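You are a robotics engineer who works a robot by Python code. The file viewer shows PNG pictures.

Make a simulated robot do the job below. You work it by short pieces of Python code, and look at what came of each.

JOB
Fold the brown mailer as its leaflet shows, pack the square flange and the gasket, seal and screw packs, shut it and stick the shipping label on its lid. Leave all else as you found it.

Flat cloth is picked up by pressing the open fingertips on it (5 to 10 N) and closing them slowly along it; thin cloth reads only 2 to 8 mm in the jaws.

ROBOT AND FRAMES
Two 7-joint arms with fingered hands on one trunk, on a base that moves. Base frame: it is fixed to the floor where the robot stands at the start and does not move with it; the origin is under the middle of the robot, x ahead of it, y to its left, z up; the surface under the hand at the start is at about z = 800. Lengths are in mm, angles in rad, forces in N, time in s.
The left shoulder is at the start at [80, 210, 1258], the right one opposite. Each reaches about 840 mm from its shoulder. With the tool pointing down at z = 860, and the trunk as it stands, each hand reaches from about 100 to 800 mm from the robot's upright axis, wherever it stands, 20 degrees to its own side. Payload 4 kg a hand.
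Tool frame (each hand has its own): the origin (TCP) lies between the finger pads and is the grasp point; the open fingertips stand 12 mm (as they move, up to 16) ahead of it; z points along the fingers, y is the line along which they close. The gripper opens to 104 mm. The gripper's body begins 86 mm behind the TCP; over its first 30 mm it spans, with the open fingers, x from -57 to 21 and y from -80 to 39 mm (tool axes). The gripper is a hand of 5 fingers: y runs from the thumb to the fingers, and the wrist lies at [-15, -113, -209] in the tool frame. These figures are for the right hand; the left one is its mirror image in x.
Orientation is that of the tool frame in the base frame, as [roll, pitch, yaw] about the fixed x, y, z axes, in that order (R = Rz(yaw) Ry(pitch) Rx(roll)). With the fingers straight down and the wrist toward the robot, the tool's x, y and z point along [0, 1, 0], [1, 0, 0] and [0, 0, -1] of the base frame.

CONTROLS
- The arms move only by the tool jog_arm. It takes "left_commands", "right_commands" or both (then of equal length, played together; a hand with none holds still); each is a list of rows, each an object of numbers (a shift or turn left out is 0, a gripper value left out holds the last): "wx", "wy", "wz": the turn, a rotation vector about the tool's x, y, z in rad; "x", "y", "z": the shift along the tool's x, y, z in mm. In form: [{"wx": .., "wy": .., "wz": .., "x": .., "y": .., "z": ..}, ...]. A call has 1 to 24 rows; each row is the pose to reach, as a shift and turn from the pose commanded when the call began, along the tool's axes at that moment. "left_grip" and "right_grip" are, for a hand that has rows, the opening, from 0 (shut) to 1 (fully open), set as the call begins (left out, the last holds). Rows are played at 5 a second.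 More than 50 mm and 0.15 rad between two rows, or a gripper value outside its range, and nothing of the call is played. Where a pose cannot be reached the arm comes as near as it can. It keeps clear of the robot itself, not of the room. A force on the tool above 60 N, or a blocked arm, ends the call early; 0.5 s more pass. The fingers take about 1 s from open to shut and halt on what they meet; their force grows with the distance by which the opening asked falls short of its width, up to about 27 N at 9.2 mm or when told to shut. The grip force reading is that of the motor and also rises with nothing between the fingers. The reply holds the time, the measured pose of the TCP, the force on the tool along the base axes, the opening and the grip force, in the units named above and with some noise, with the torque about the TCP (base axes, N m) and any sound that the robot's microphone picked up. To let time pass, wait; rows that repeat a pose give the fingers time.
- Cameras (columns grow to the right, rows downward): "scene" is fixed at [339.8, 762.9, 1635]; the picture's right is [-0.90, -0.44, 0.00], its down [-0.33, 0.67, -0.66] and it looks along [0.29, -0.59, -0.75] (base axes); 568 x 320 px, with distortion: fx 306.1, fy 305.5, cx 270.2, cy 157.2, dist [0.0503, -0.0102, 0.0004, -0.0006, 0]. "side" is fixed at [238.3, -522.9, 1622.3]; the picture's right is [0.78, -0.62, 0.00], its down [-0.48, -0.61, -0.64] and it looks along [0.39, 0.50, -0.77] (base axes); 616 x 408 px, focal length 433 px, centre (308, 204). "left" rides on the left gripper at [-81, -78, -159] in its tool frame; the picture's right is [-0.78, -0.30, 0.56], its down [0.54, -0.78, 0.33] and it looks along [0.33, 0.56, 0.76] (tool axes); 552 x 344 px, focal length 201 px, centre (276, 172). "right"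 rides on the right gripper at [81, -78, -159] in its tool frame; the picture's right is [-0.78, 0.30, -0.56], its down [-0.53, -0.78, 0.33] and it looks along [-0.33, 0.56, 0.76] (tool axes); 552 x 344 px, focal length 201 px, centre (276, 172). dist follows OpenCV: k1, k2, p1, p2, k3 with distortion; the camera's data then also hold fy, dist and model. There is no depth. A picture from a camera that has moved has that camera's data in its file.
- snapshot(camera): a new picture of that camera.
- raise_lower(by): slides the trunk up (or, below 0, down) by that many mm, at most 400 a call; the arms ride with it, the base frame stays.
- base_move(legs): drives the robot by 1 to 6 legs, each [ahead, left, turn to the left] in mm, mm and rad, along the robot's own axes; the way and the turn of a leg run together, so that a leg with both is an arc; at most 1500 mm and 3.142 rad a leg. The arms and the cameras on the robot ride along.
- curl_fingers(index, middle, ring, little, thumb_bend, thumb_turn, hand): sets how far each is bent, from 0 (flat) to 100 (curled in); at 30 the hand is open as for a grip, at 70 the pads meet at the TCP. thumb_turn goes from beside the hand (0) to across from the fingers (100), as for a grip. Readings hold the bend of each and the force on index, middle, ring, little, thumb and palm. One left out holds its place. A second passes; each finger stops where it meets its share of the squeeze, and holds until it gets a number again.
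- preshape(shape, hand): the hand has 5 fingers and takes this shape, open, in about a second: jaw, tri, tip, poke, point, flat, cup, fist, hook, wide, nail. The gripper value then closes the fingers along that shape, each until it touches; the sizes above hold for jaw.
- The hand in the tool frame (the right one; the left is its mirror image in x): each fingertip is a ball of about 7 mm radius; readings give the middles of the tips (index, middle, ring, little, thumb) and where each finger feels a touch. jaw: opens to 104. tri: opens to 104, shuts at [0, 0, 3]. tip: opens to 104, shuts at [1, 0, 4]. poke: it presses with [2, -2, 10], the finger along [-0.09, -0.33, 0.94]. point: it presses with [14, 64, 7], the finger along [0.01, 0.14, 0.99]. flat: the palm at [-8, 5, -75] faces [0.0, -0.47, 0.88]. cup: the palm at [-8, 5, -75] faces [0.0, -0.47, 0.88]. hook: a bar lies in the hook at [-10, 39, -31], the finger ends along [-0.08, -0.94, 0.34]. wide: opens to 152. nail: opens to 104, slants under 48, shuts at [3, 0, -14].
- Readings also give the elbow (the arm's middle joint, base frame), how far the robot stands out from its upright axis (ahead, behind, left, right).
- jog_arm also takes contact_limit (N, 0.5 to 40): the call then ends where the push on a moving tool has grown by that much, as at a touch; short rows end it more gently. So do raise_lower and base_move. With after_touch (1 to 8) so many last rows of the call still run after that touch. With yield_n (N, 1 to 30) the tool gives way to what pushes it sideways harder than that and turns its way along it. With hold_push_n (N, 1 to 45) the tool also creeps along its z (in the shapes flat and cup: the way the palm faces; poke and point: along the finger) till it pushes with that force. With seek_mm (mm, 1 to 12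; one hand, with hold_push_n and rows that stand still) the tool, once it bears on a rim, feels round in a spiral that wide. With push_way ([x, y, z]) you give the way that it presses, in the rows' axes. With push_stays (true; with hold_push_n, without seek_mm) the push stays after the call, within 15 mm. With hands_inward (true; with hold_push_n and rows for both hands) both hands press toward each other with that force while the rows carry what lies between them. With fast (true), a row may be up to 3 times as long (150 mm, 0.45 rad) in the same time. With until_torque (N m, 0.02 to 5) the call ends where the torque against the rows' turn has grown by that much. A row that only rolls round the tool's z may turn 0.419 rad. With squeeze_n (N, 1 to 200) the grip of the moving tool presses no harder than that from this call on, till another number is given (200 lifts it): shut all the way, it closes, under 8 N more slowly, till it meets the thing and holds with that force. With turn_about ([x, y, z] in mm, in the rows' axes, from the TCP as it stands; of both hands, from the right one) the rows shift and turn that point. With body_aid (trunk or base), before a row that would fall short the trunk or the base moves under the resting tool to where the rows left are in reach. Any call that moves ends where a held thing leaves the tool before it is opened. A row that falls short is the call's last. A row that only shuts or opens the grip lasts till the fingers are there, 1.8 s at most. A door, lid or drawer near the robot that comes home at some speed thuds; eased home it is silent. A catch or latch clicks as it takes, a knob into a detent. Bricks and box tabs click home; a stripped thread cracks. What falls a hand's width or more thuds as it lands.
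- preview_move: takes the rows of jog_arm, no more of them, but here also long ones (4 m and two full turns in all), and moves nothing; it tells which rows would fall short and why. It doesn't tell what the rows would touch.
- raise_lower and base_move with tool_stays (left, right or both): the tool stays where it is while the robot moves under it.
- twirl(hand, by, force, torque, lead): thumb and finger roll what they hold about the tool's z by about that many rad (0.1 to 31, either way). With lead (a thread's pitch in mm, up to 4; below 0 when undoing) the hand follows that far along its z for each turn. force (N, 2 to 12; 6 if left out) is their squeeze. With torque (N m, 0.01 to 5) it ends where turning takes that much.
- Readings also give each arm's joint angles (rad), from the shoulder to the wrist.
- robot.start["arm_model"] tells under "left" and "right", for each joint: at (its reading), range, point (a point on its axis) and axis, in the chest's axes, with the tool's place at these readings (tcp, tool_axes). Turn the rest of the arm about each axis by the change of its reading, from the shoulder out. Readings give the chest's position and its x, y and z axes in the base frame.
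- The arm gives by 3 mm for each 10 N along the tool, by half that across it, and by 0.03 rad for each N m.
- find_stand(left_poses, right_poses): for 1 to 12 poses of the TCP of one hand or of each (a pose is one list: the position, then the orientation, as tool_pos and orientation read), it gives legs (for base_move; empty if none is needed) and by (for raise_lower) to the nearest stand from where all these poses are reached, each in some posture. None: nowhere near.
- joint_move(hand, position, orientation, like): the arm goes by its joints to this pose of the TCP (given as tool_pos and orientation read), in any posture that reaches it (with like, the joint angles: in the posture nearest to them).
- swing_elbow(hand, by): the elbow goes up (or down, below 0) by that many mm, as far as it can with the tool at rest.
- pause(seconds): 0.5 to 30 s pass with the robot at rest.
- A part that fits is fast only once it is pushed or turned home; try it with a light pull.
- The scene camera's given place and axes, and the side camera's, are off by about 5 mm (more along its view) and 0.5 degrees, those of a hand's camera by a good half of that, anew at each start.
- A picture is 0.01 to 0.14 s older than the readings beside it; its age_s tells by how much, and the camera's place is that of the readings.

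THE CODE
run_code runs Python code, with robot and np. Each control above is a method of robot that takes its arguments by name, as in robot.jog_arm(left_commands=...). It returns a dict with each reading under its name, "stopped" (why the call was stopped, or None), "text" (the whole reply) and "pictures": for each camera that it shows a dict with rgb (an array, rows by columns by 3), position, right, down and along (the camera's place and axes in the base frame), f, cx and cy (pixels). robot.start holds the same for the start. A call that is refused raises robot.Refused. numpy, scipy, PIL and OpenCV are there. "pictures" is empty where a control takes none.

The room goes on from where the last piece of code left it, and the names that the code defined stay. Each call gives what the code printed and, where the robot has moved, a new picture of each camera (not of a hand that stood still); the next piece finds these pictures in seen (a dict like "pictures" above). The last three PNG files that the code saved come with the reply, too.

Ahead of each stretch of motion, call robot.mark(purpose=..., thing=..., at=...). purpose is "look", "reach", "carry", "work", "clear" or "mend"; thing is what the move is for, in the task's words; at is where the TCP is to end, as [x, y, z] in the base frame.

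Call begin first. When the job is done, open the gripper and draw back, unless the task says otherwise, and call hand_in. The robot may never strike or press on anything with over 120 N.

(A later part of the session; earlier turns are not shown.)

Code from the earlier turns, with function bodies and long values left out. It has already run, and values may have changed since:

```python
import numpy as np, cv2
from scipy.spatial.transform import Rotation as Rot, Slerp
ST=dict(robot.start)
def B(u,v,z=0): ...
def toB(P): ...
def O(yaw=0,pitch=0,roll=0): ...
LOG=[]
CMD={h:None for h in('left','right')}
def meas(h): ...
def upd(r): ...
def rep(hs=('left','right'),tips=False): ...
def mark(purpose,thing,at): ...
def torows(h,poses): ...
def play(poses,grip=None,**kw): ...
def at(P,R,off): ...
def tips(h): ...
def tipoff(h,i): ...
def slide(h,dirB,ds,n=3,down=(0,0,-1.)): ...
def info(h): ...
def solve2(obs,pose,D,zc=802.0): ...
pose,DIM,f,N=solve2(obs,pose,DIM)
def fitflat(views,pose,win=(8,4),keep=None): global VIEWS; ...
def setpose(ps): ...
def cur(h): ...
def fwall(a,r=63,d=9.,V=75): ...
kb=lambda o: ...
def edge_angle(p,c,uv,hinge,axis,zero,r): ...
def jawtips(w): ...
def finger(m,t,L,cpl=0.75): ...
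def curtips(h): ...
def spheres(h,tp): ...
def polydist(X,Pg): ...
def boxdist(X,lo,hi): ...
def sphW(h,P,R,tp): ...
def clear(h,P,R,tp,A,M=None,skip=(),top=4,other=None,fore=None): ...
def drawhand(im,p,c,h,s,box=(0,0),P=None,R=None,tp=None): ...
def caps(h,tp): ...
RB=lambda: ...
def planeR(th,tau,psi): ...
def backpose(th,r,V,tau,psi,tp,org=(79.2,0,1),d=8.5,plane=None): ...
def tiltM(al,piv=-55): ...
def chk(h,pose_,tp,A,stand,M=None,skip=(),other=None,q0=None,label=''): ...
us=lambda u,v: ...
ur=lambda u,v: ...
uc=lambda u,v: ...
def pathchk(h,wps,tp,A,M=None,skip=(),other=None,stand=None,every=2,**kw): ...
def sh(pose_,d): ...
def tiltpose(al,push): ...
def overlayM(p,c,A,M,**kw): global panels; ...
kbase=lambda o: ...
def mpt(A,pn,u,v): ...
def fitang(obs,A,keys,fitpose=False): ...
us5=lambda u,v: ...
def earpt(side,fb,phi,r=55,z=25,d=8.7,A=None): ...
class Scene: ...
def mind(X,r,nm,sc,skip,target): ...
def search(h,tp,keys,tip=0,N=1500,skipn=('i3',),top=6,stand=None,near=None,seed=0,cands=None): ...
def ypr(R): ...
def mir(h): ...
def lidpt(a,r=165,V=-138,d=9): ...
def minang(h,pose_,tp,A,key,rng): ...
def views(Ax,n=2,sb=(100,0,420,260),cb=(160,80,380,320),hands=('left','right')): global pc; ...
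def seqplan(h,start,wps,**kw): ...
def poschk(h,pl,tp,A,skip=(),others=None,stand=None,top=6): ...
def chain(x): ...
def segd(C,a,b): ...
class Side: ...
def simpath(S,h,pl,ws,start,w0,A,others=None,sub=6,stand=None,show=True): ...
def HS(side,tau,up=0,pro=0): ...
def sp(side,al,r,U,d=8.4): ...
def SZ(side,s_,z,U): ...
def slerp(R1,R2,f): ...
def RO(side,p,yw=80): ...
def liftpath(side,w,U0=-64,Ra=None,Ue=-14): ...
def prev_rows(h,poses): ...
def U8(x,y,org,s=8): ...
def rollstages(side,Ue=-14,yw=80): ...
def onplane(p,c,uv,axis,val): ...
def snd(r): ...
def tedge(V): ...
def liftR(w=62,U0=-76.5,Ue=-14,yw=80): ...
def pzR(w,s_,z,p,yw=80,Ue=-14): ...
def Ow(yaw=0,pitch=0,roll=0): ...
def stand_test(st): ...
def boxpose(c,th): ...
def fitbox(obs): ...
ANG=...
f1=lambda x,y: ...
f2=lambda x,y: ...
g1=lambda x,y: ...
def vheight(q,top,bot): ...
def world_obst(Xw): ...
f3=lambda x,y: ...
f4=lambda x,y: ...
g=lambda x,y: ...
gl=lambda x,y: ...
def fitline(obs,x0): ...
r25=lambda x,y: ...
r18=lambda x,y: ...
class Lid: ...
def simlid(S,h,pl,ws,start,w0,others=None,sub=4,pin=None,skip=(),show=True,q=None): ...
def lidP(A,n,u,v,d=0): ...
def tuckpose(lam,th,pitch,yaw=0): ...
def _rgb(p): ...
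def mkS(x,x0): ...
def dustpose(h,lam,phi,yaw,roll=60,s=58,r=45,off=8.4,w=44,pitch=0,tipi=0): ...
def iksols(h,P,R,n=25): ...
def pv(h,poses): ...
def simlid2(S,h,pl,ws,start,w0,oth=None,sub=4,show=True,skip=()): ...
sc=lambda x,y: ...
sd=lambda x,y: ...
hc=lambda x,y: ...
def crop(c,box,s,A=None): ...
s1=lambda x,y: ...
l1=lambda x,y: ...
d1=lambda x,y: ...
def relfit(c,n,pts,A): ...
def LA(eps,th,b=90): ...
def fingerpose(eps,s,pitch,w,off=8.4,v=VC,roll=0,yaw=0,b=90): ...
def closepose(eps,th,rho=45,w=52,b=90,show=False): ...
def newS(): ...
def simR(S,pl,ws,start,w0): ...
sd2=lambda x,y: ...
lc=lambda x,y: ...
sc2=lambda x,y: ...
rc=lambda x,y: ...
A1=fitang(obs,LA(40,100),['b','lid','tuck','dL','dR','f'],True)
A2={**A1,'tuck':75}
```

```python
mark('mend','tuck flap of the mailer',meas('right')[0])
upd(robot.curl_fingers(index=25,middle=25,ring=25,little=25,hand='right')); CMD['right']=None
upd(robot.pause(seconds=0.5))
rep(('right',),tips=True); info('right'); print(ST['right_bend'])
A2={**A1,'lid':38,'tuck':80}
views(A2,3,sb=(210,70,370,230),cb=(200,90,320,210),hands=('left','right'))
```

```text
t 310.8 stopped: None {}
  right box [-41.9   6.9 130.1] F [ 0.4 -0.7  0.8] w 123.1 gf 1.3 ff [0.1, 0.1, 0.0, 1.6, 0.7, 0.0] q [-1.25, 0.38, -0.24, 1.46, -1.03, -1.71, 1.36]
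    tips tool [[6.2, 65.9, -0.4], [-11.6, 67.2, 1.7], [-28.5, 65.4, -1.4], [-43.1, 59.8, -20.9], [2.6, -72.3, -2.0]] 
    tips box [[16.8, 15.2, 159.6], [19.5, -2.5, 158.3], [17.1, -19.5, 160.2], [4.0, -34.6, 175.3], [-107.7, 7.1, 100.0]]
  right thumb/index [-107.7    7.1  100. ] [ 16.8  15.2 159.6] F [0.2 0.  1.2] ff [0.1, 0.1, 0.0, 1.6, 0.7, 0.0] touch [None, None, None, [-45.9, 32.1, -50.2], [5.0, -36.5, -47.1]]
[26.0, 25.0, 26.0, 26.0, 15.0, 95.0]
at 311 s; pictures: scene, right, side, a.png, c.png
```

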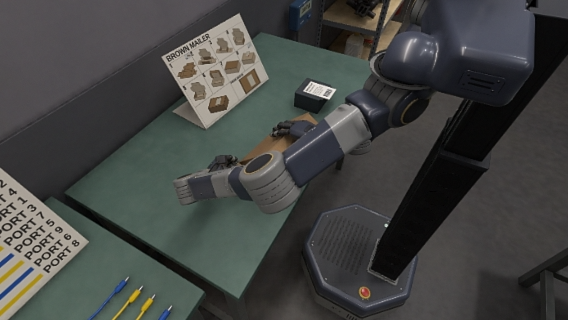

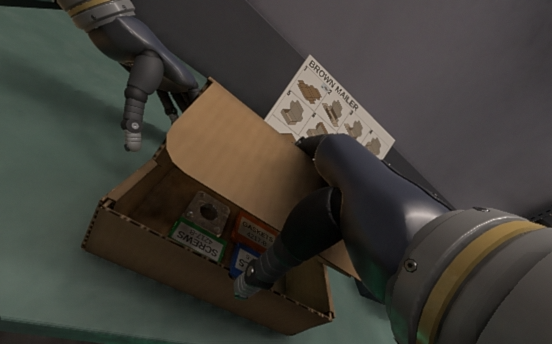

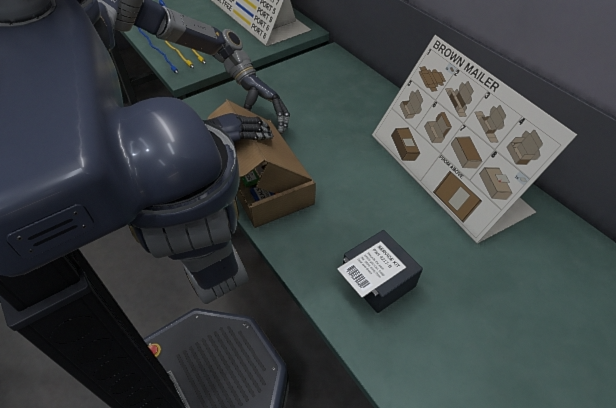

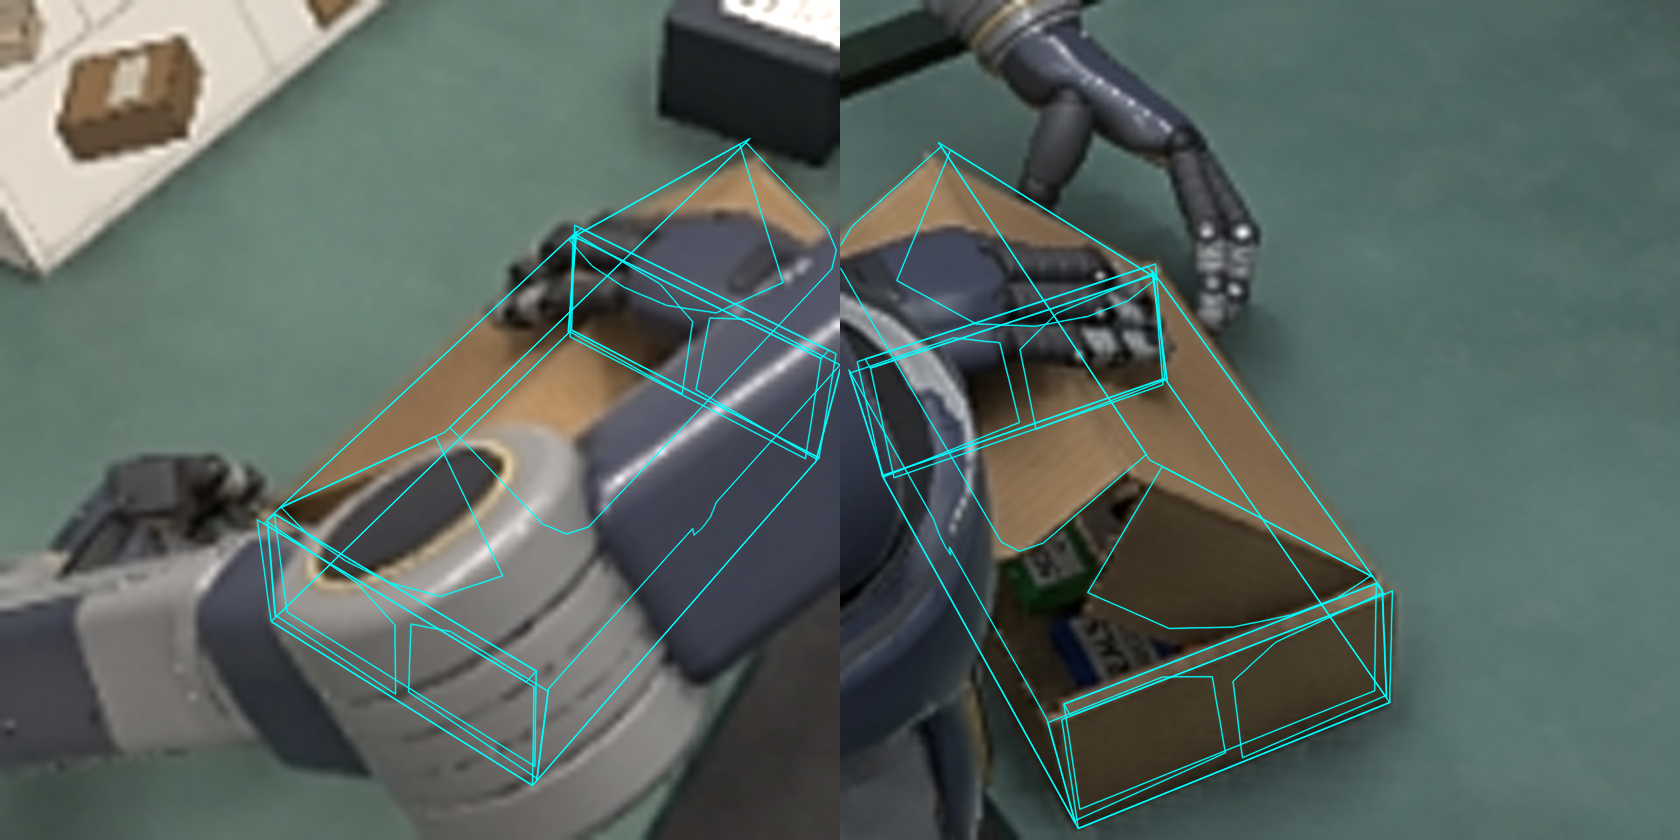

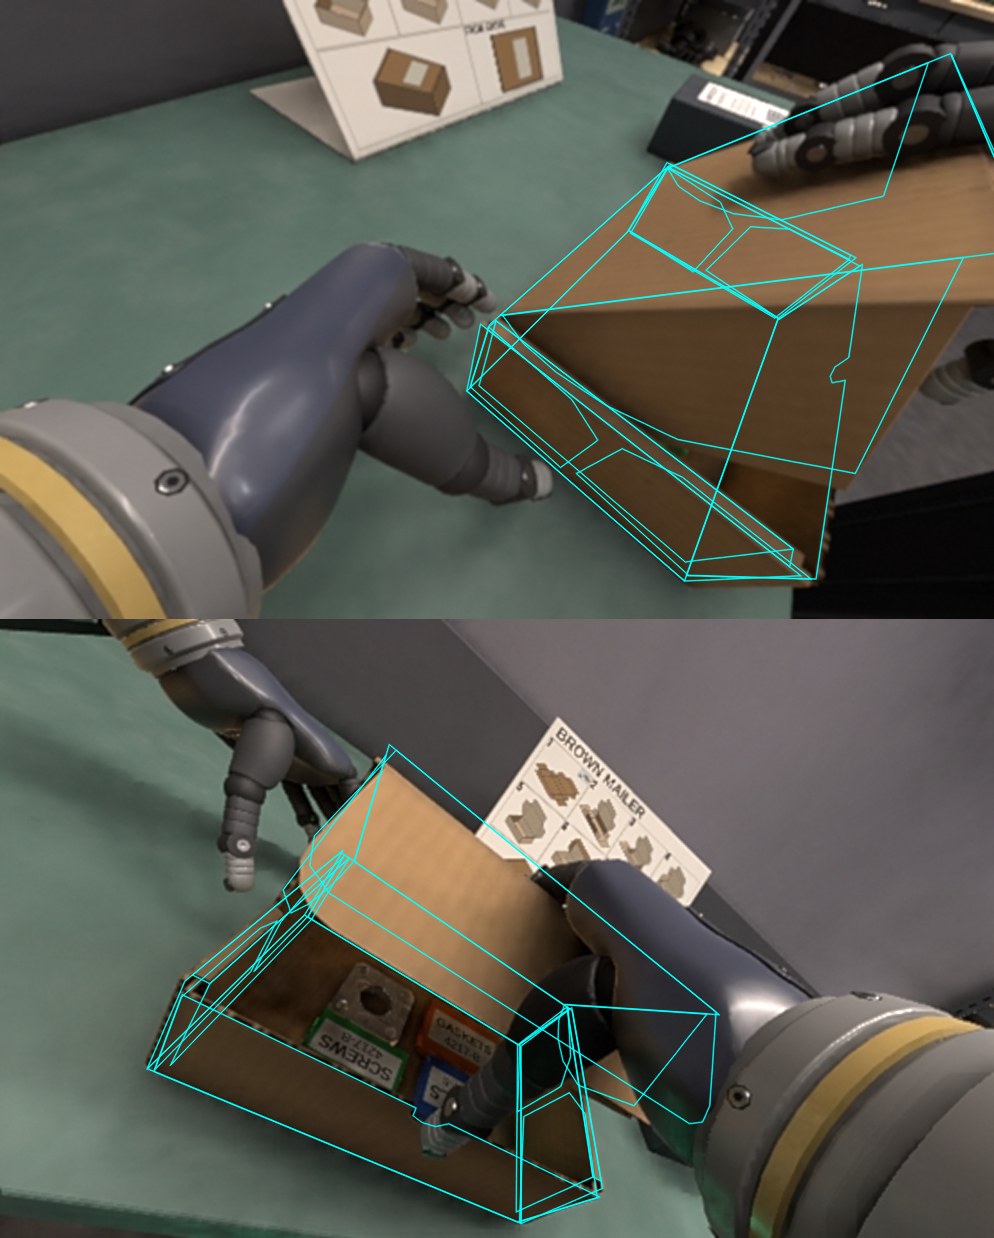

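```python
ANG.update(b=92,dR=94,tuck=68)
tpR=curtips('right'); VC=7
def LA(eps,th,b=92): return {**ANG,'b':b,'lid':180-eps-b,'tuck':th}
def fpose(eps,s,pitch,tp,b=92,off=8.4,k=1):
    return at(lidP(LA(eps,68,b),'lid',DIM['hb']+s,VC+tp[k][0],off),O(0,pitch,0),tp[k])
def simT(S,pl,start,tp,tp0=None):
    prev=start
    for i,p in enumerate(pl):
        sl=Slerp([0,1],Rot.from_matrix([prev[1],p[1]]))
        for f in (.25,.5,.75,1):
            S.step(*sphW('right',prev[0]*(1-f)+p[0]*f,sl([f]).as_matrix()[0],tp))
        prev=p; A=S.A()
        cl=[c for c in clear('right',*p,tp,A,top=30,skip=('i1','i2','i3','m1','m2','m3','r1','r2','r3','l1','l2','l3')) if c[1] not in('lid','dL','dR')][:2]
        print(i,toB(p[0]).round(),'b %.0f eps %.0f th %.0f'%(S.x[0],180-S.x[0]-S.x[1],S.x[2]),'tip',toB(lidP(A,'tuck',379.5,0)).round()[[0,2]],'thumb',toB(p[0]+p[1]@tp[4]).round()[[0,2]],S.con,cl)
P0,R0c=meas('right'); CMD['right']=(P0,R0c)
wb=[fpose(45,101,20,tpR),fpose(38,99,8,tpR),fpose(31,97,-3,tpR)]
pb=seqplan('right',(P0,R0c),wb,step=12,astep=0.09)
S=newS(); S.x=np.array([92,42,78,88.7,94.]); S.x0=np.array([89,8,68,88.7,94.])
simT(S,pb,(P0,R0c),tpR)
PL0,RL0=cur('left'); dL_=B(86.5,98,58)-B(*tips('left')[0]); n=len(pb); print(toB(PL0+dL_)-toB(PL0))
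pL=[(PL0+dL_*min(1,(i+1)/5),RL0) for i in range(n)]
t=robot.preview_move(left_commands=torows('left',pL),right_commands=torows('right',pb))['text']; print(t[:250])
```

```text
0 [-47.   7. 132.] b 92 eps 45 th 73 tip [-93. 156.] thumb [-114.  104.] {'lid:l1': 0.8, 'tuck:l1': 0.8, 'tuck:t1': 0.6} [(0, 'tuck', 't1'), (30, 'f', 't3')]
1 [-54.   7. 134.] b 92 eps 44 th 68 tip [-97. 159.] thumb [-123.  113.] {'lid:i3': 0.9, 'lid:r2': 0.3, 'lid:r3': 0.9} [(2, 'tuck', 't1'), (42, 'f', 't3')]
2 [-59.   7. 136.] b 92 eps 42 th 68 tip [-101.  151.] thumb [-129.  121.] {'lid:i3': 0.8, 'lid:m3': 1.3, 'lid:r3': 0.2} [(8, 'tuck', 't2'), (52, 'f', 't3')]
3 [-63.   7. 138.] b 92 eps 39 th 68 tip [-104.  142.] thumb [-134.  128.] {'lid:i3': 0.3, 'lid:m3': 2.1} [(12, 'tuck', 't2'), (61, 'f', 't3')]
4 [-66.   7. 139.] b 92 eps 36 th 68 tip [-107.  132.] thumb [-138.  136.] {'lid:m3': 2.5} [(20, 'tuck', 't3'), (69, 'f', 't3')]
5 [-69.   7. 140.] b 92 eps 33 th 68 tip [-110.  121.] thumb [-141.  143.] {'lid:m3': 2.5} [(28, 'tuck', 't3'), (77, 'f', 't3')]
6 [-69.   7. 140.] b 92 eps 31 th 68 tip [-111.  118.] thumb [-141.  146.] {'lid:m3': 2.5} [(32, 'tuck', 't3'), (79, 'f', 't3')]
[-11.3  -0.6   0.1]
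every row is in reach
left fingertips at the last pose, as now bent (base frame): [[726.0, 213.0, 858.0], [734.0, 222.0, 846.0], [745.0, 232.0, 837.0], [757.0, 248.0, 837.0], [658.0, 286.0, 854.0]]
right fingertips at the last pose, as now bent (base
at 311 s; pictures: scene, side
```

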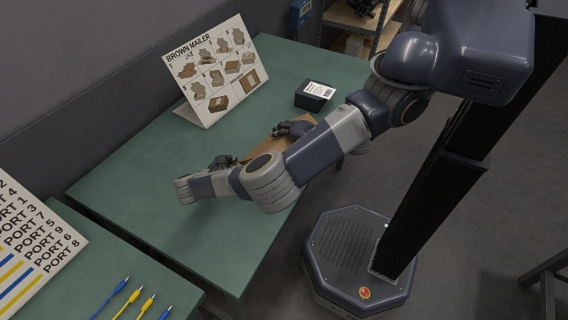

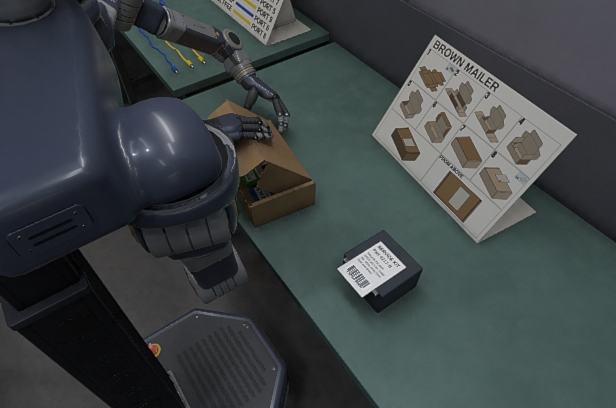

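```python
mark('mend','lid of the mailer',pb[-1][0])
play({'left':pL,'right':pb}); upd(robot.pause(seconds=0.5))
rep(tips=True); info('right'); info('left'); print(ST['right_bend'])
A2=LA(31,68)
views(A2,3,sb=(210,70,370,230),cb=(200,90,320,210),hands=('left','right'))
```

```text
t 312.4 stopped: None {}
  left box [ 57.1 132.4  56.2] F [-0.6  0.4 -0.7] w 86.3 gf 0.1 ff [0.1, 0.1, 0.1, 0.1, 0.0, 0.0] q [1.0, 1.26, -2.16, 0.88, -0.36, 1.2, 2.05]
    tips tool [[-6.2, 50.6, 4.2], [11.0, 49.5, 4.6], [28.1, 50.5, -0.1], [42.3, 48.4, -14.0], [0.8, -49.6, 3.3]] 
    tips box [[95.6, 98.8, 57.7], [101.1, 109.3, 45.2], [110.3, 121.7, 36.4], [119.4, 139.6, 36.2], [14.5, 157.9, 53.2]]
  right box [-45.4   6.9 131.6] F [0.  0.3 0.7] w 127.0 gf 0.2 ff [0.0, 0.1, 0.0, 0.8, 0.0, 0.1] q [-1.26, 0.4, -0.23, 1.46, -0.99, -1.75, 1.34]
    tips tool [[7.5, 69.9, -1.2], [-11.6, 67.2, 1.7], [-28.3, 65.7, -1.9], [-45.8, 57.8, -19.1], [3.5, -71.4, -4.5]] 
    tips box [[18.0, 15.6, 160.6], [17.1, -3.6, 157.0], [14.5, -20.3, 159.7], [0.7, -38.0, 172.4], [-112.7, 9.2, 107.1]]
  right thumb/index [-112.7    9.2  107.1] [ 18.   15.6 160.6] F [0.2 0.5 0.9] ff [0.0, 0.1, 0.0, 0.8, 0.0, 0.1] touch [None, None, None, [-47.3, 32.3, -46.2], None]
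  left thumb/index [ 14.5 157.9  53.2] [95.6 98.8 57.7] F [0.  0.3 0.2] ff [0.1, 0.1, 0.1, 0.1, 0.0, 0.0] touch None
[22.0, 25.0, 25.0, 28.0, 5.0, 95.0]
at 313 s; pictures: scene, right, side, a.png, c.png
```

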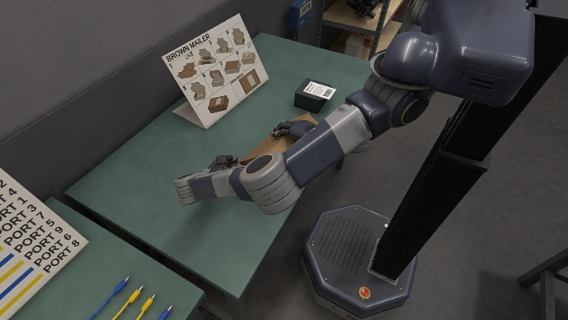

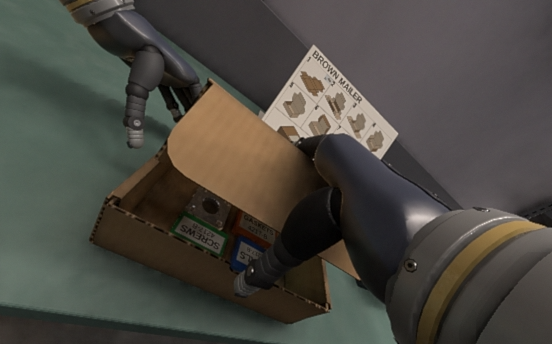

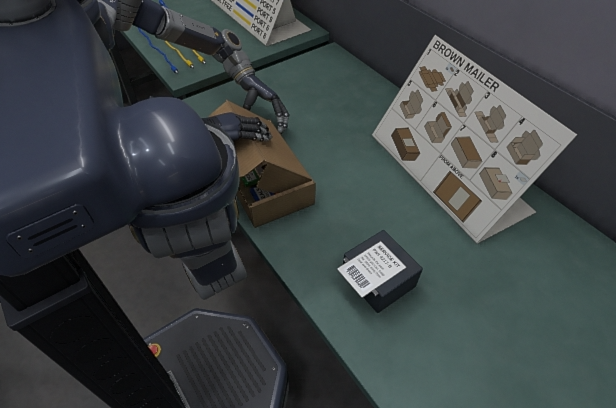

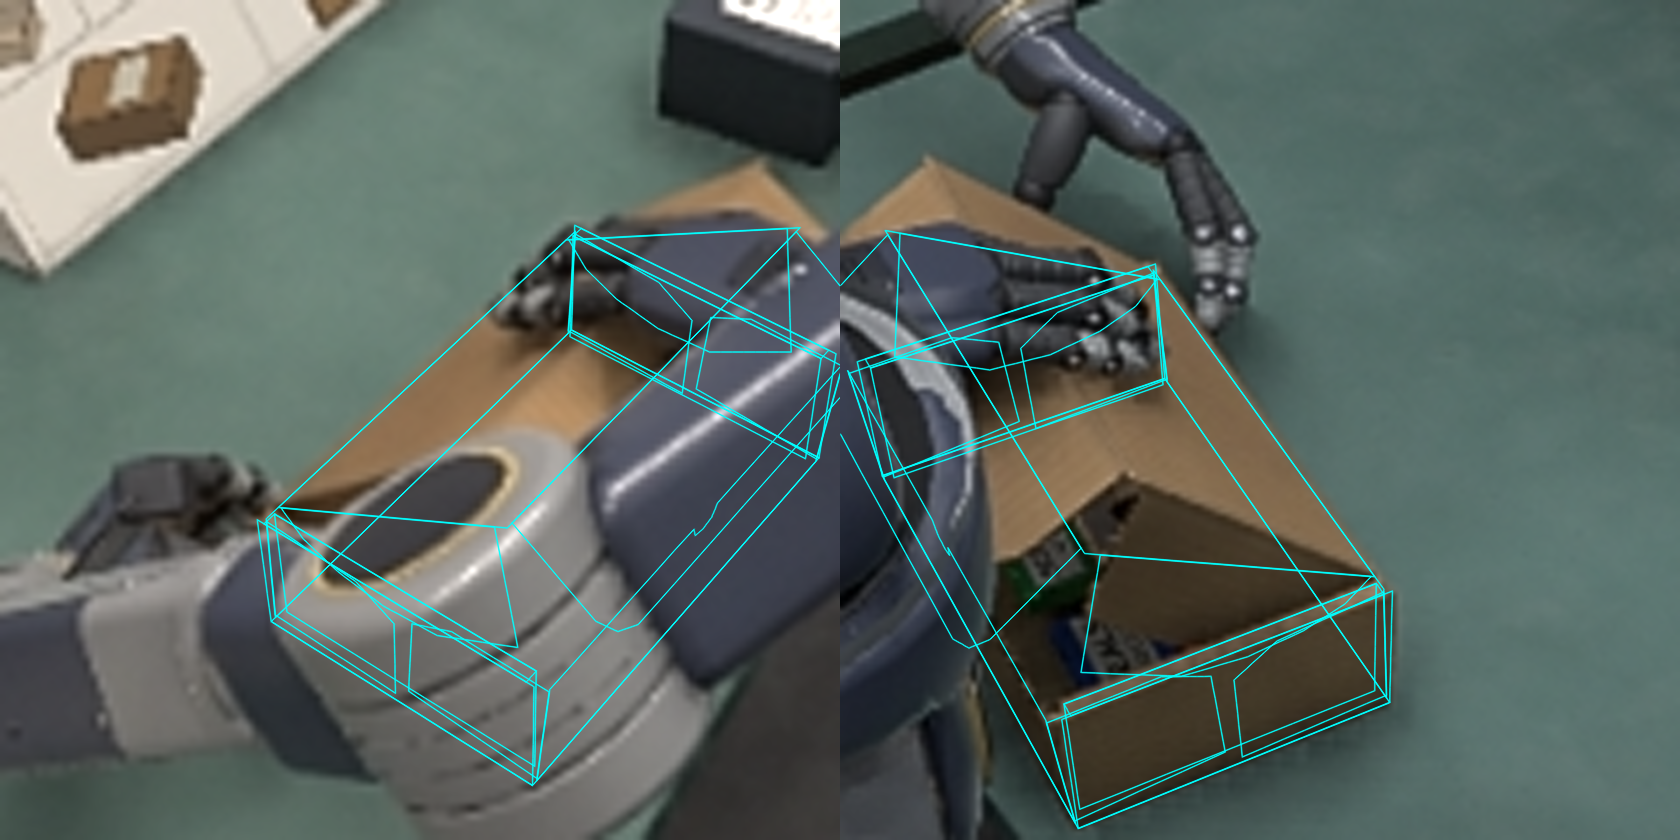

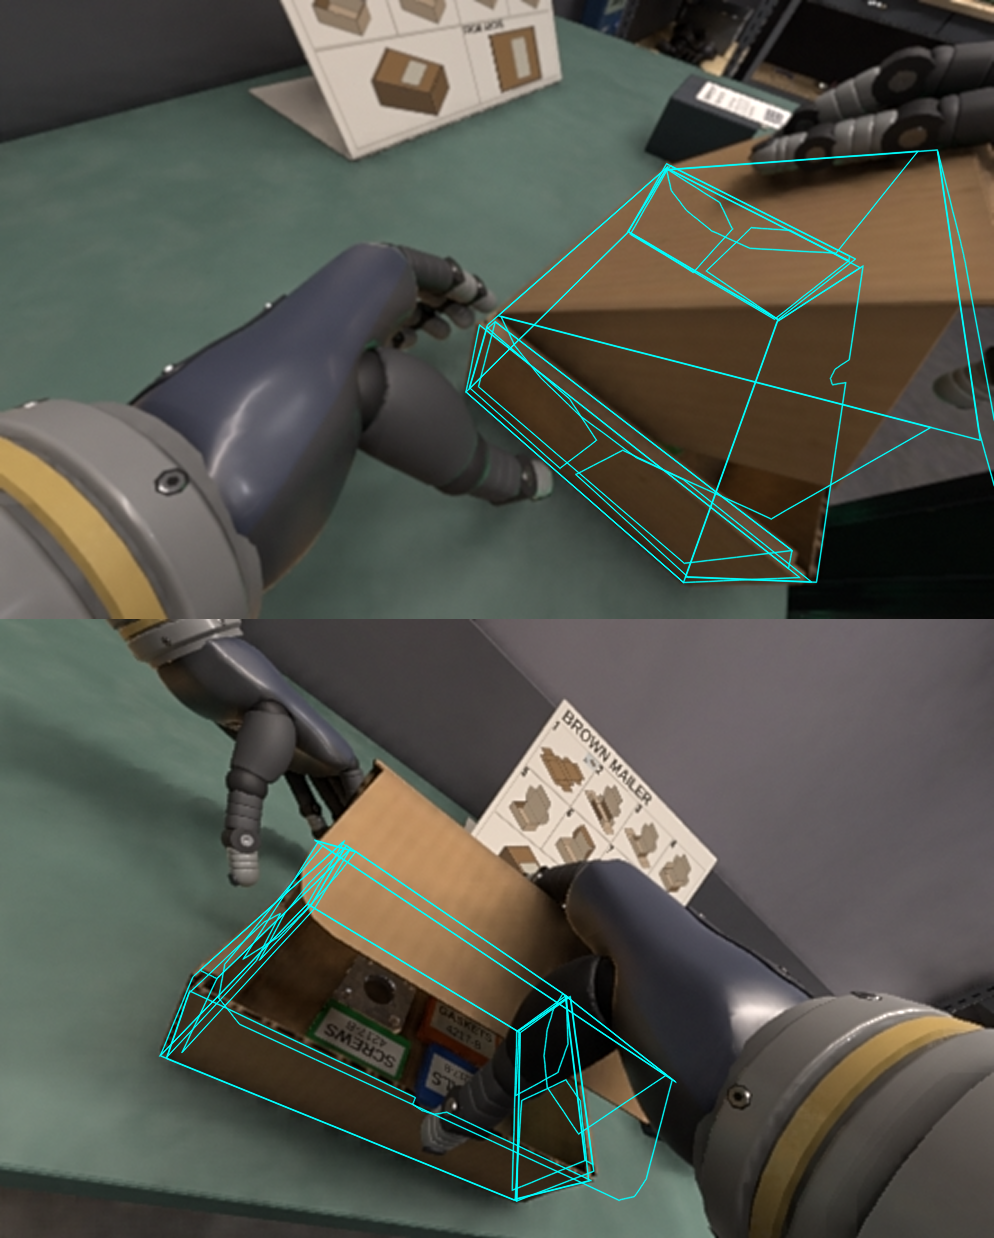

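```python
print(LOG[-2].get('stopped')); print(LOG[-2]['text'][:600])
```

```text
stopped in row 3 (right hand): the held thing left the tool; the commanded pose is now the measured one
time_s: 311.8
left_tool_pos: [704.5, 251.0, 856.4]
left_orientation: [3.14, 0.786, 0.807]
left_force: [-0.5, -0.1, 0.4]
left_torque: [0.02, -0.04, -0.02]
left_grip_width: 86.3
left_grip_force: 0.1
left_shape: jaw
left_bend: [37.0, 37.0, 38.0, 40.0, 37.0, 99.0]
left_finger forces: [0.1, 0.0, 0.1, 0.1, 0.0, 0.1]
left_fingertips: [[-6.2, 50.6, 4.2], [11.0, 49.5, 4.6], [28.1, 50.5, -0.1], [42.3, 48.4, -14.0], [0.8, -49.6, 3.3]]
left_joint angles: [1.004, 1.262, -2.161, 0.876, -0.356, 1.206, 2.053]
left_elbow: [489.4, 456.0, 1179.0]
right_tool_pos: [579.8, 146.1, 931.8]
right_orientation: [2.73, 0.
at 313 s; pictures: none, as the robot has not moved
```

```python
tpR=curtips('right')
P0,R0c=meas('right'); CMD['right']=(P0,R0c)
wb=[fpose(44,101,18,tpR),fpose(38,99,8,tpR),fpose(31,97,-3,tpR)]
pb=seqplan('right',(P0,R0c),wb,step=12,astep=0.09)
PL0,RL0=cur('left'); dL_=B(86.5,98,58)-B(*tips('left')[0]); n=len(pb)
pL=[(PL0+dL_*min(1,(i+1)/4),RL0) for i in range(n)]
t=robot.preview_move(left_commands=torows('left',pL),right_commands=torows('right',pb))['text']; print(t[:60])
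mark('mend','lid of the mailer',pb[-1][0])
play({'left':pL,'right':pb}); print(ST['stopped']); upd(robot.pause(seconds=0.5))
rep(tips=True); info('right'); info('left'); print(ST['right_bend'])
views(A2,3,sb=(210,70,370,230),cb=(200,90,320,210),hands=('left','right'))
```

```text
every row is in reach
left fingertips at the last pose, as n
None
t 315.1 stopped: None {}
  left box [ 49.5 132.4  56.4] F [ 0.7 -1.3 -0.2] w 86.3 gf 0.1 ff [0.0, 0.1, 0.1, 0.1, 0.1, 0.0] q [1.03, 1.27, -2.17, 0.92, -0.36, 1.19, 2.05]
    tips tool [[-6.2, 50.6, 4.2], [11.0, 49.5, 4.6], [28.1, 50.5, -0.1], [42.3, 48.4, -14.0], [0.8, -49.6, 3.3]] 
    tips box [[88.0, 98.8, 57.9], [93.5, 109.3, 45.4], [102.7, 121.7, 36.6], [111.7, 139.5, 36.4], [6.9, 157.9, 53.4]]
  right box [-68.    7.6 141.6] F [ 0.9 -0.9  2.6] w 124.2 gf 0.8 ff [0.0, 2.3, 0.0, 0.0, 0.0, 0.1] q [-1.23, 0.53, -0.06, 1.55, -0.6, -1.91, 1.16]
    tips tool [[6.8, 66.6, -1.3], [-9.8, 68.0, 3.8], [-28.3, 65.7, -1.9], [-45.3, 61.1, -21.3], [3.5, -71.4, -4.5]] 
    tips box [[-1.4, 14.4, 139.8], [-0.3, -2.2, 134.5], [-2.3, -20.7, 140.3], [-6.0, -37.8, 159.8], [-139.1, 11.1, 149.5]]
  right thumb/index [-139.1   11.1  149.5] [ -1.4  14.4 139.8] F [ 1.5 -0.3  1.1] ff [0.0, 2.3, 0.0, 0.0, 0.0, 0.1] touch [None, [-10.7, 66.2, 7.2], None, None, None]
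  left thumb/index [  6.9 157.9  53.4] [88.  98.8 57.9] F [-0.   0.4  0.1] ff [0.0, 0.1, 0.1, 0.1, 0.1, 0.0] touch None
[25.0, 25.0, 25.0, 25.0, 15.0, 95.0]
at 315 s; pictures: scene, right, left, side, a.png, c.png
```

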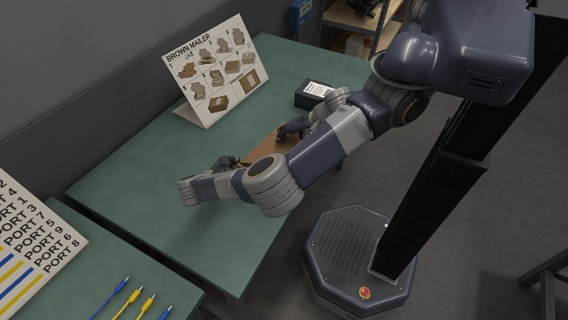

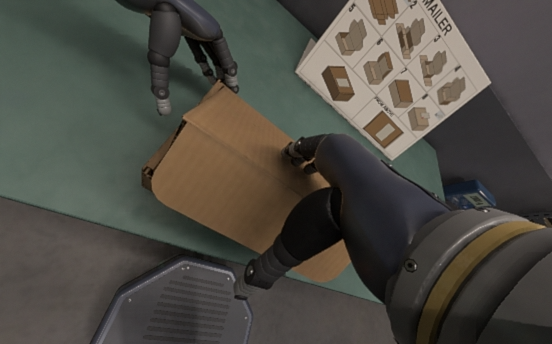

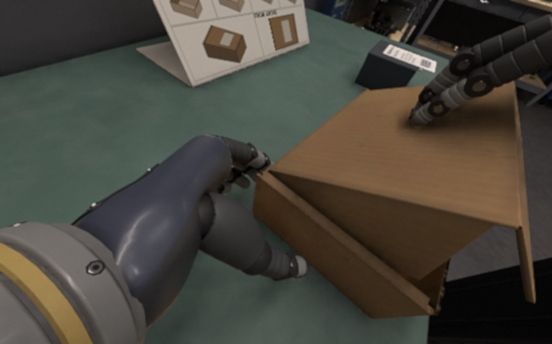

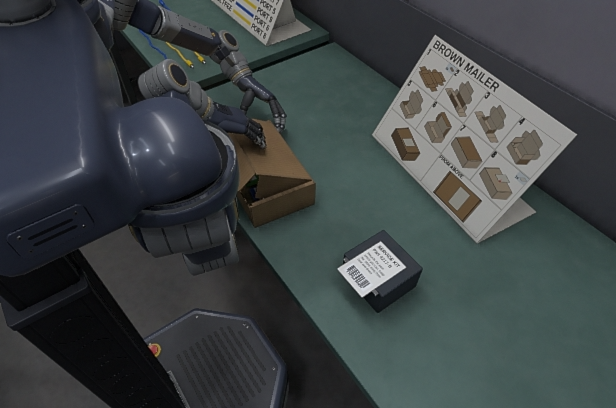

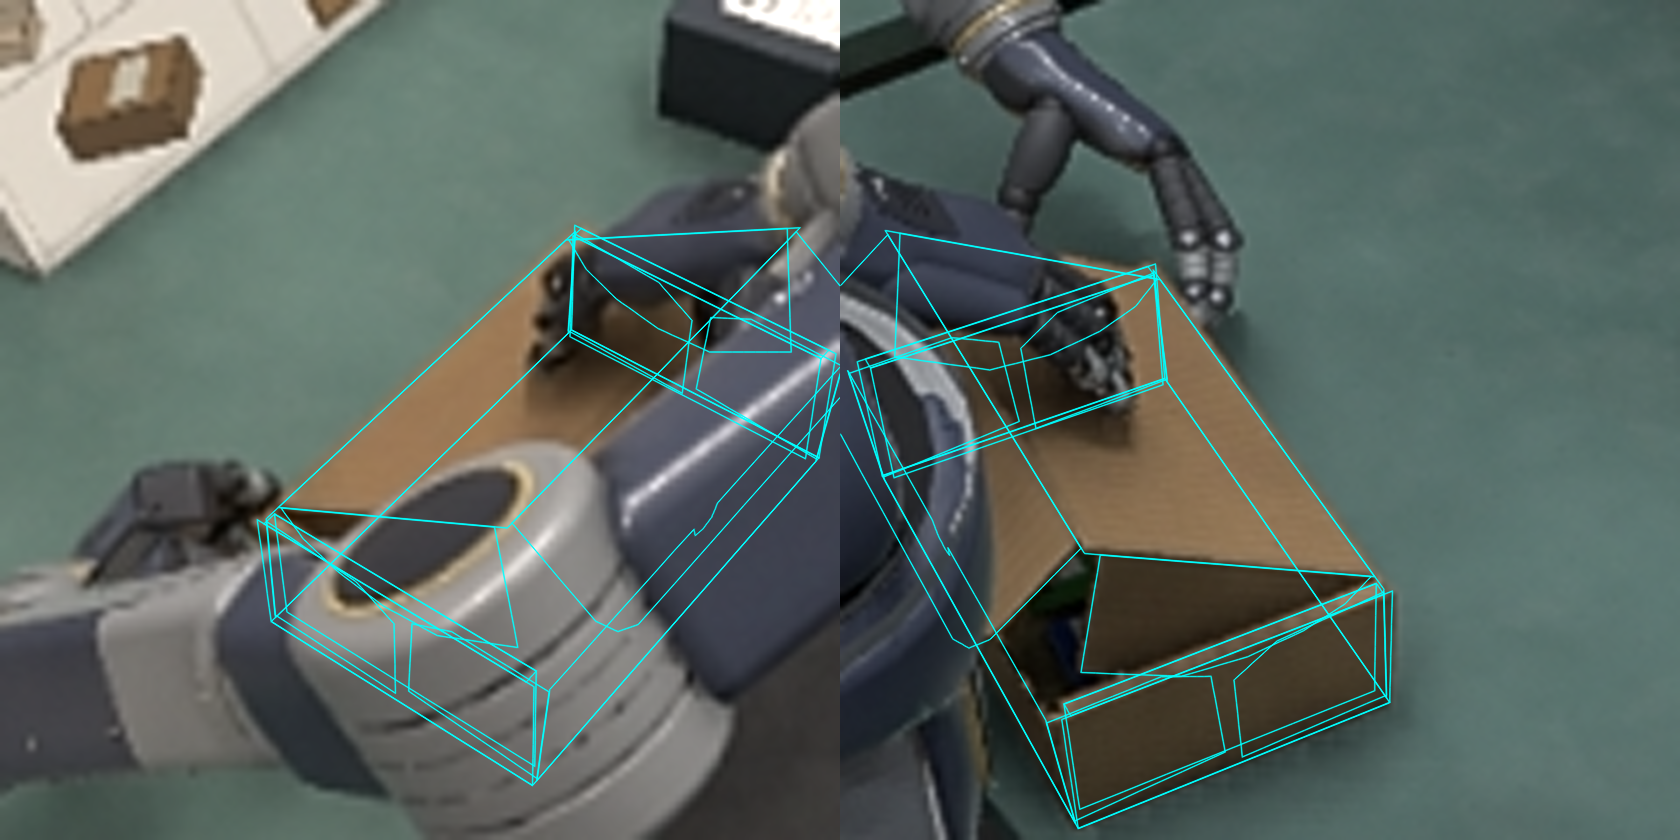

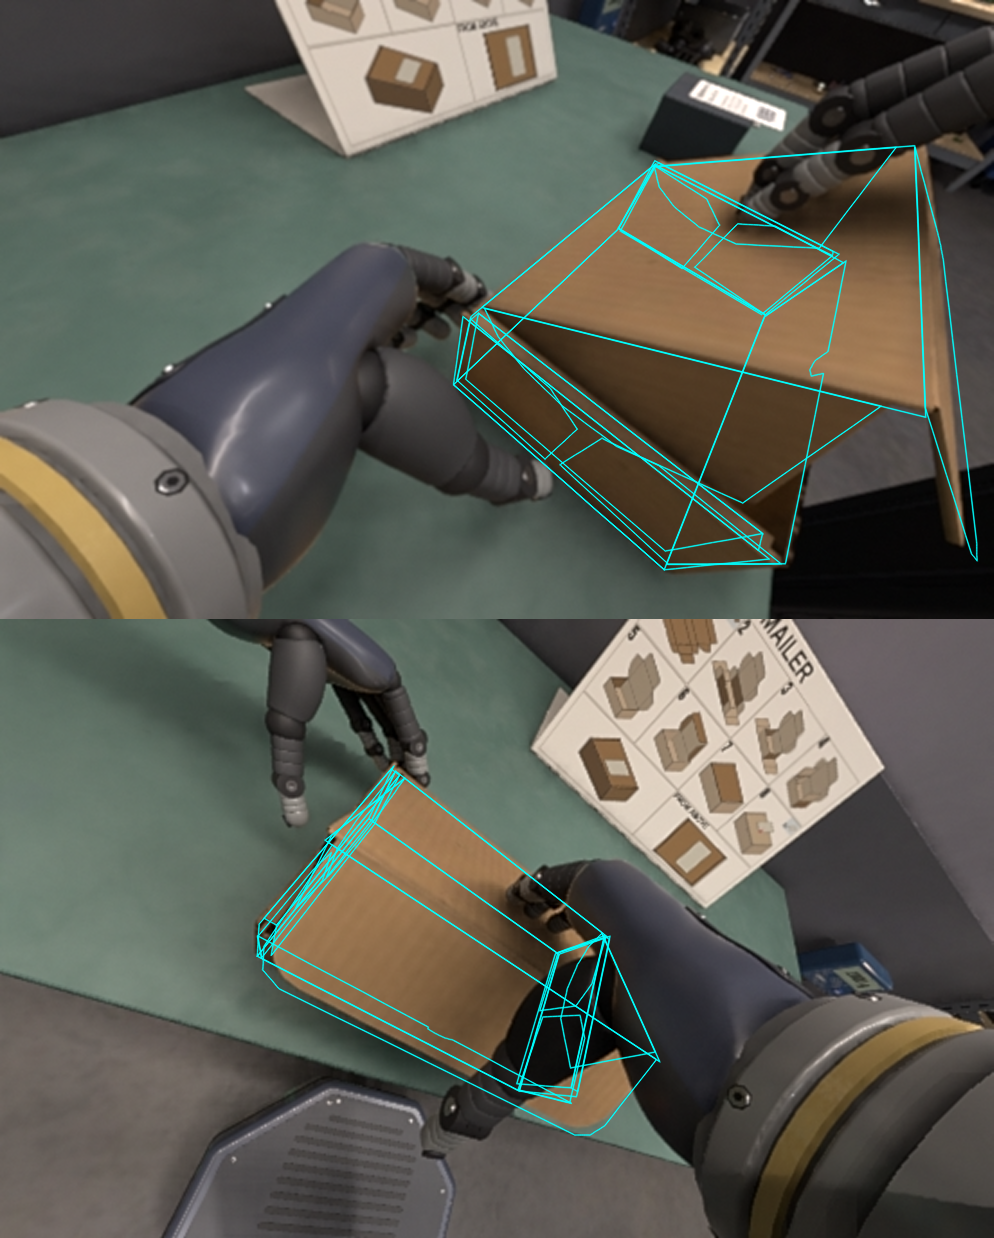

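```python
mark('mend','tuck flap of the mailer',meas('right')[0])
upd(robot.curl_fingers(thumb_bend=54,thumb_turn=100,hand='right')); CMD['right']=None
upd(robot.pause(seconds=0.6))
rep(('right',),tips=True); info('right'); print(ST['right_bend'])
A2=LA(31,70)
views(A2,3,sb=(210,70,370,230),cb=(200,90,320,210),hands=('left','right'))
```

```text
t 317.0 stopped: None {}
  right box [-68.2   7.8 141.2] F [ 1.  -0.8  1.3] w 91.8 gf 0.4 ff [0.2, 1.0, 0.0, 0.0, 0.1, 0.0] q [-1.23, 0.53, -0.05, 1.55, -0.6, -1.91, 1.16]
    tips tool [[7.6, 65.5, -1.3], [-10.3, 69.1, 0.9], [-28.3, 65.7, -1.9], [-45.3, 61.1, -21.3], [-1.7, -40.3, 3.4]] 
    tips box [[-2.7, 15.5, 139.4], [0.8, -2.4, 136.9], [-2.4, -20.4, 139.8], [-6.0, -37.5, 159.3], [-108.6, 6.0, 139.8]]
  right thumb/index [-108.6    6.   139.8] [ -2.7  15.5 139.4] F [1.2 0.5 1.2] ff [0.2, 1.0, 0.0, 0.0, 0.1, 0.0] touch [None, [-10.5, 64.6, 6.0], None, None, None]
[26.0, 24.0, 25.0, 25.0, 39.0, 99.0]
at 317 s; pictures: scene, right, side, a.png, c.png
```

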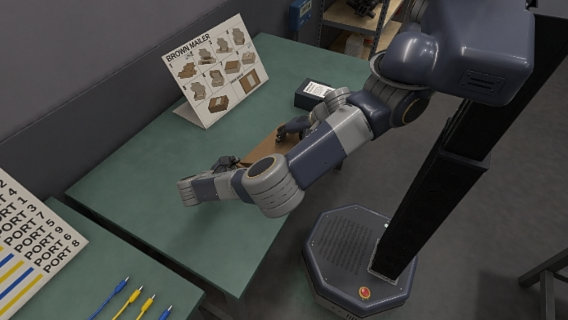

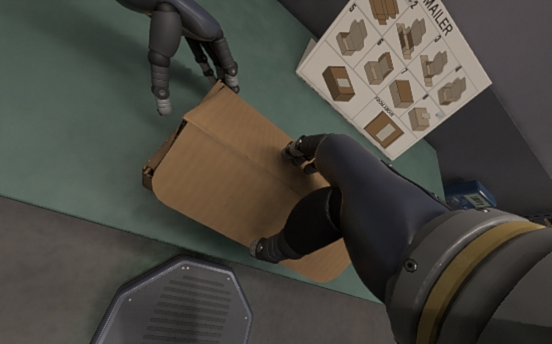

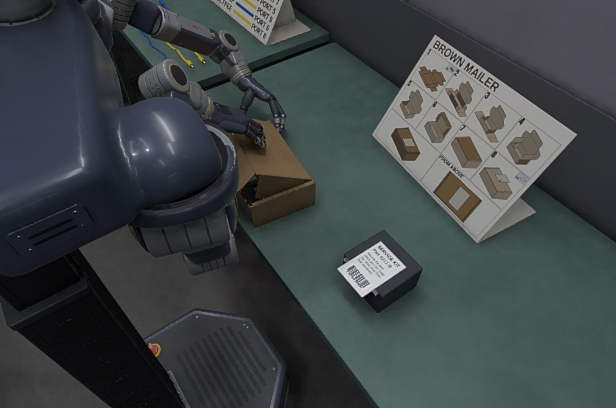

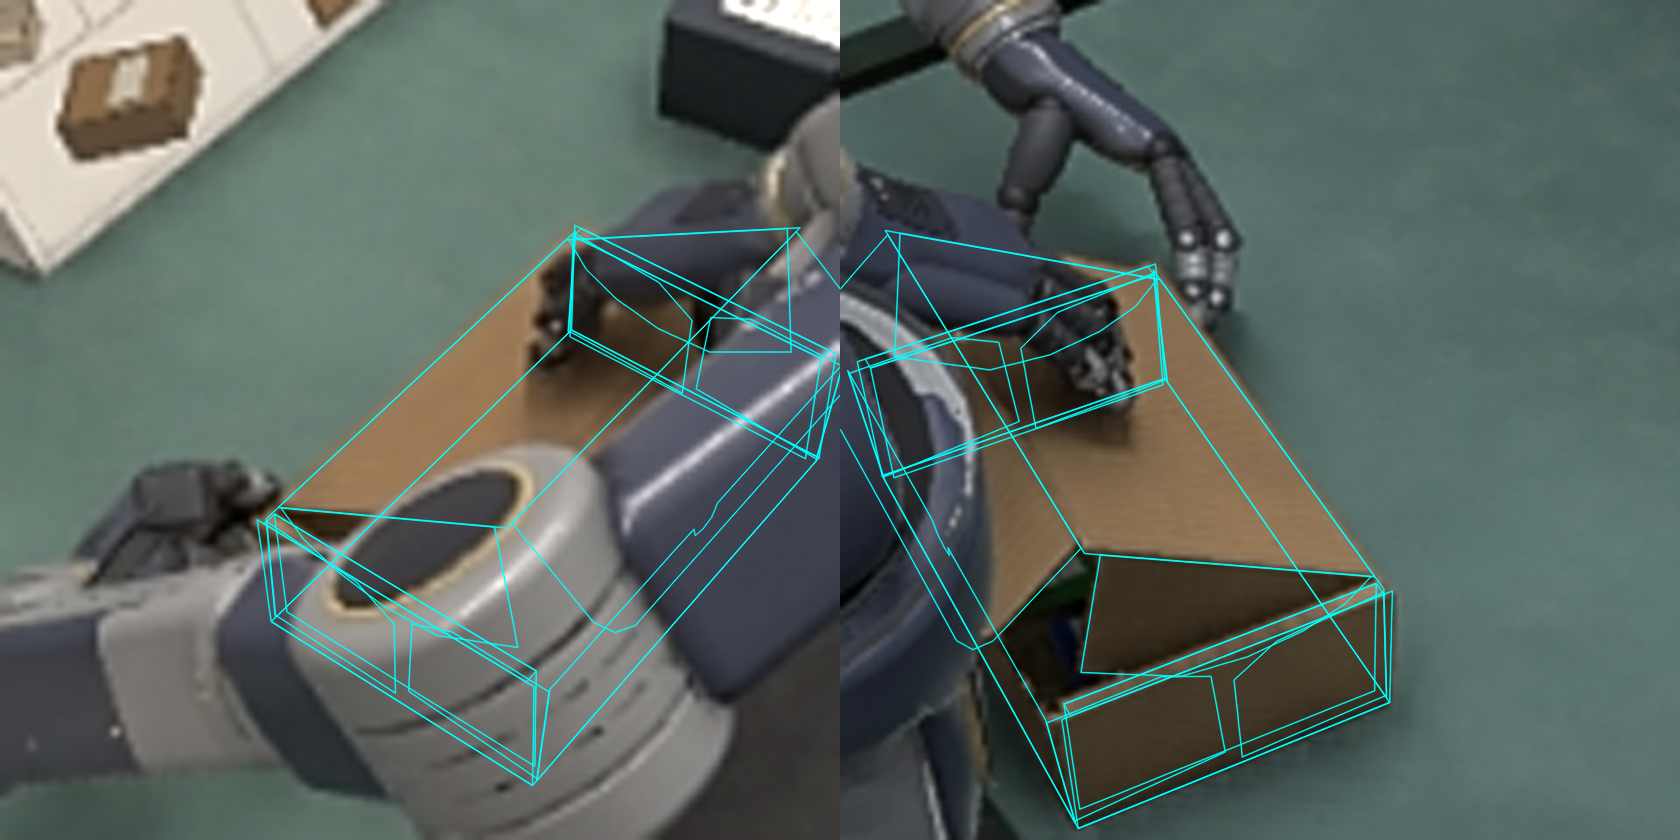

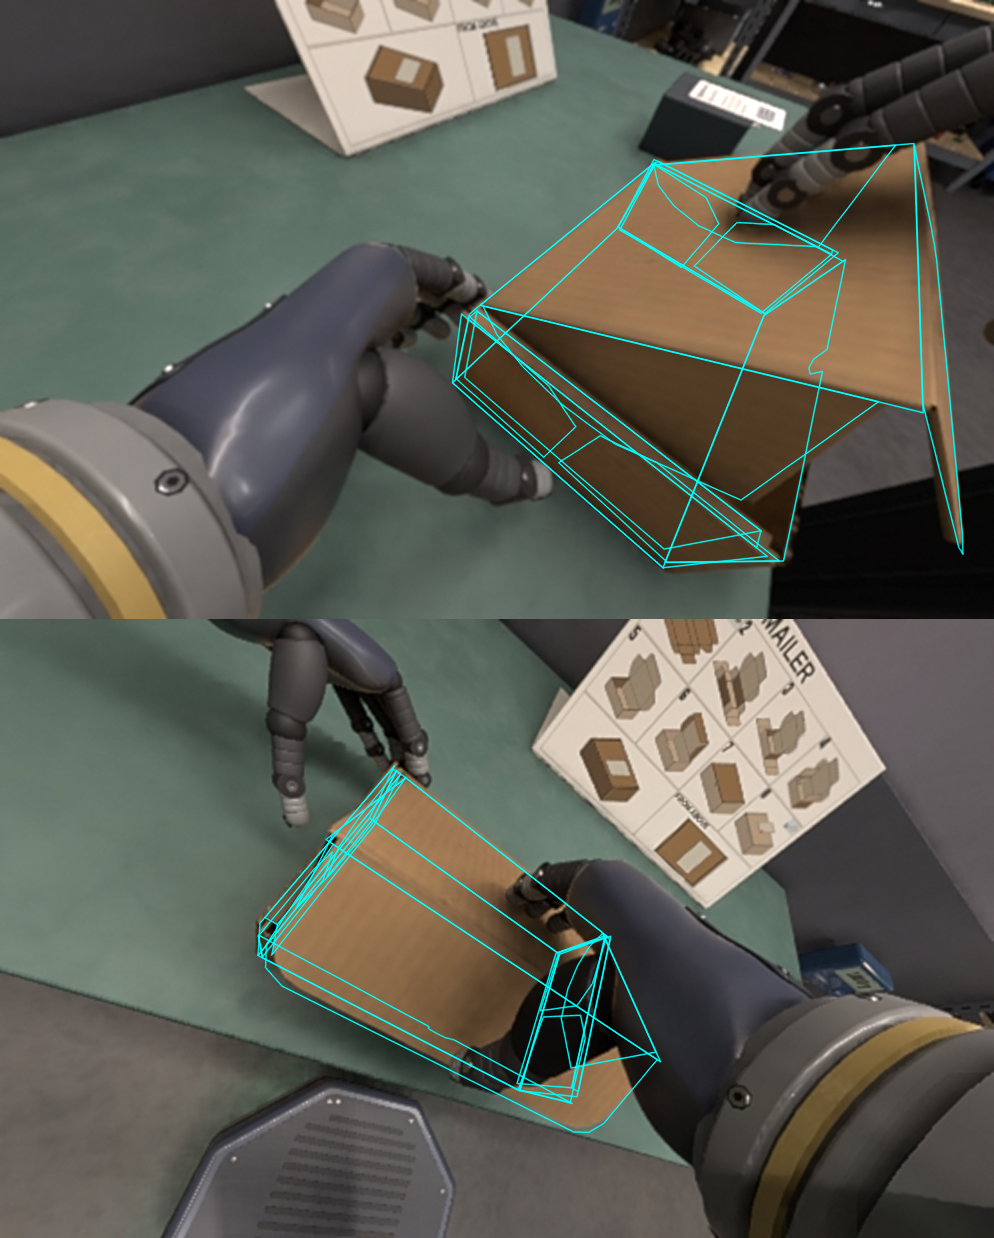

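```python
for i in range(2):
    upd(robot.pause(seconds=0.6)); print(ST['time_s'],ST['right_bend'],ST['right_fingertips'],ST['right_finger forces'])
print(LOG[-4]['text'][-900:])
```

```text
317.6 [26.0, 25.0, 25.0, 25.0, 58.0, 99.0] [[7.6, 65.5, -1.3], [-11.1, 68.4, 2.9], [-28.3, 65.7, -1.9], [-45.3, 61.1, -21.3], [-0.2, -29.5, 2.2]] [0.0, 1.7, 0.1, 0.0, 0.1, 0.0]
318.3 [26.0, 24.0, 25.0, 25.0, 58.0, 99.0] [[6.4, 67.4, -0.9], [-10.2, 70.4, 0.9], [-28.3, 65.7, -1.9], [-45.3, 61.1, -21.3], [-0.2, -29.5, 2.2]] [0.5, 0.6, 0.1, 0.0, 0.1, 0.1]
459.8, 1180.5]
right_tool_pos: [557.9, 151.7, 941.6]
right_orientation: [-3.095, -0.005, 1.384]
right_force: [-0.1, -0.6, 2.0]
right_mean force: [0.66, -0.09, 1.66]
right_torque: [-0.06, -0.13, 0.04]
right_grip_width: 99.2
right_grip_force: 0.8
right_shape: fingers
right_bend: [24.0, 25.0, 25.0, 25.0, 35.0, 100.0]
right_finger forces: [0.0, 1.9, 0.0, 0.0, 0.0, 0.0]
right_fingertips: [[7.1, 68.2, -2.8], [-10.8, 68.3, 3.3], [-28.3, 65.7, -1.9], [-45.3, 61.1, -21.3], [-3.6, -45.8, 4.8]]
right_touch: [-, [-11.7, 66.3, 8.4], -, -, -]
right_joint angles: [-1.232, 0.534, -0.056, 1.553, -0.602, -1.913, 1.162]
right_elbow: [369.0, -83.7, 991.6]
trunk travel left (down, up): [-634.0, 206.0]
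robot x, y, heading: [246.1, 2.9, -0.049]
stands out: [522.0, 270.0, 531.0, 294.0]
chest position: [250.0, 5.8, 1258.6]
chest axes: [[0.9988, -0.0488, -0.0019], [0.0488, 0.9988, -0.0018], [0.0019, 0.0017, 1.0]]
at 318 s; pictures: scene, right, side
```

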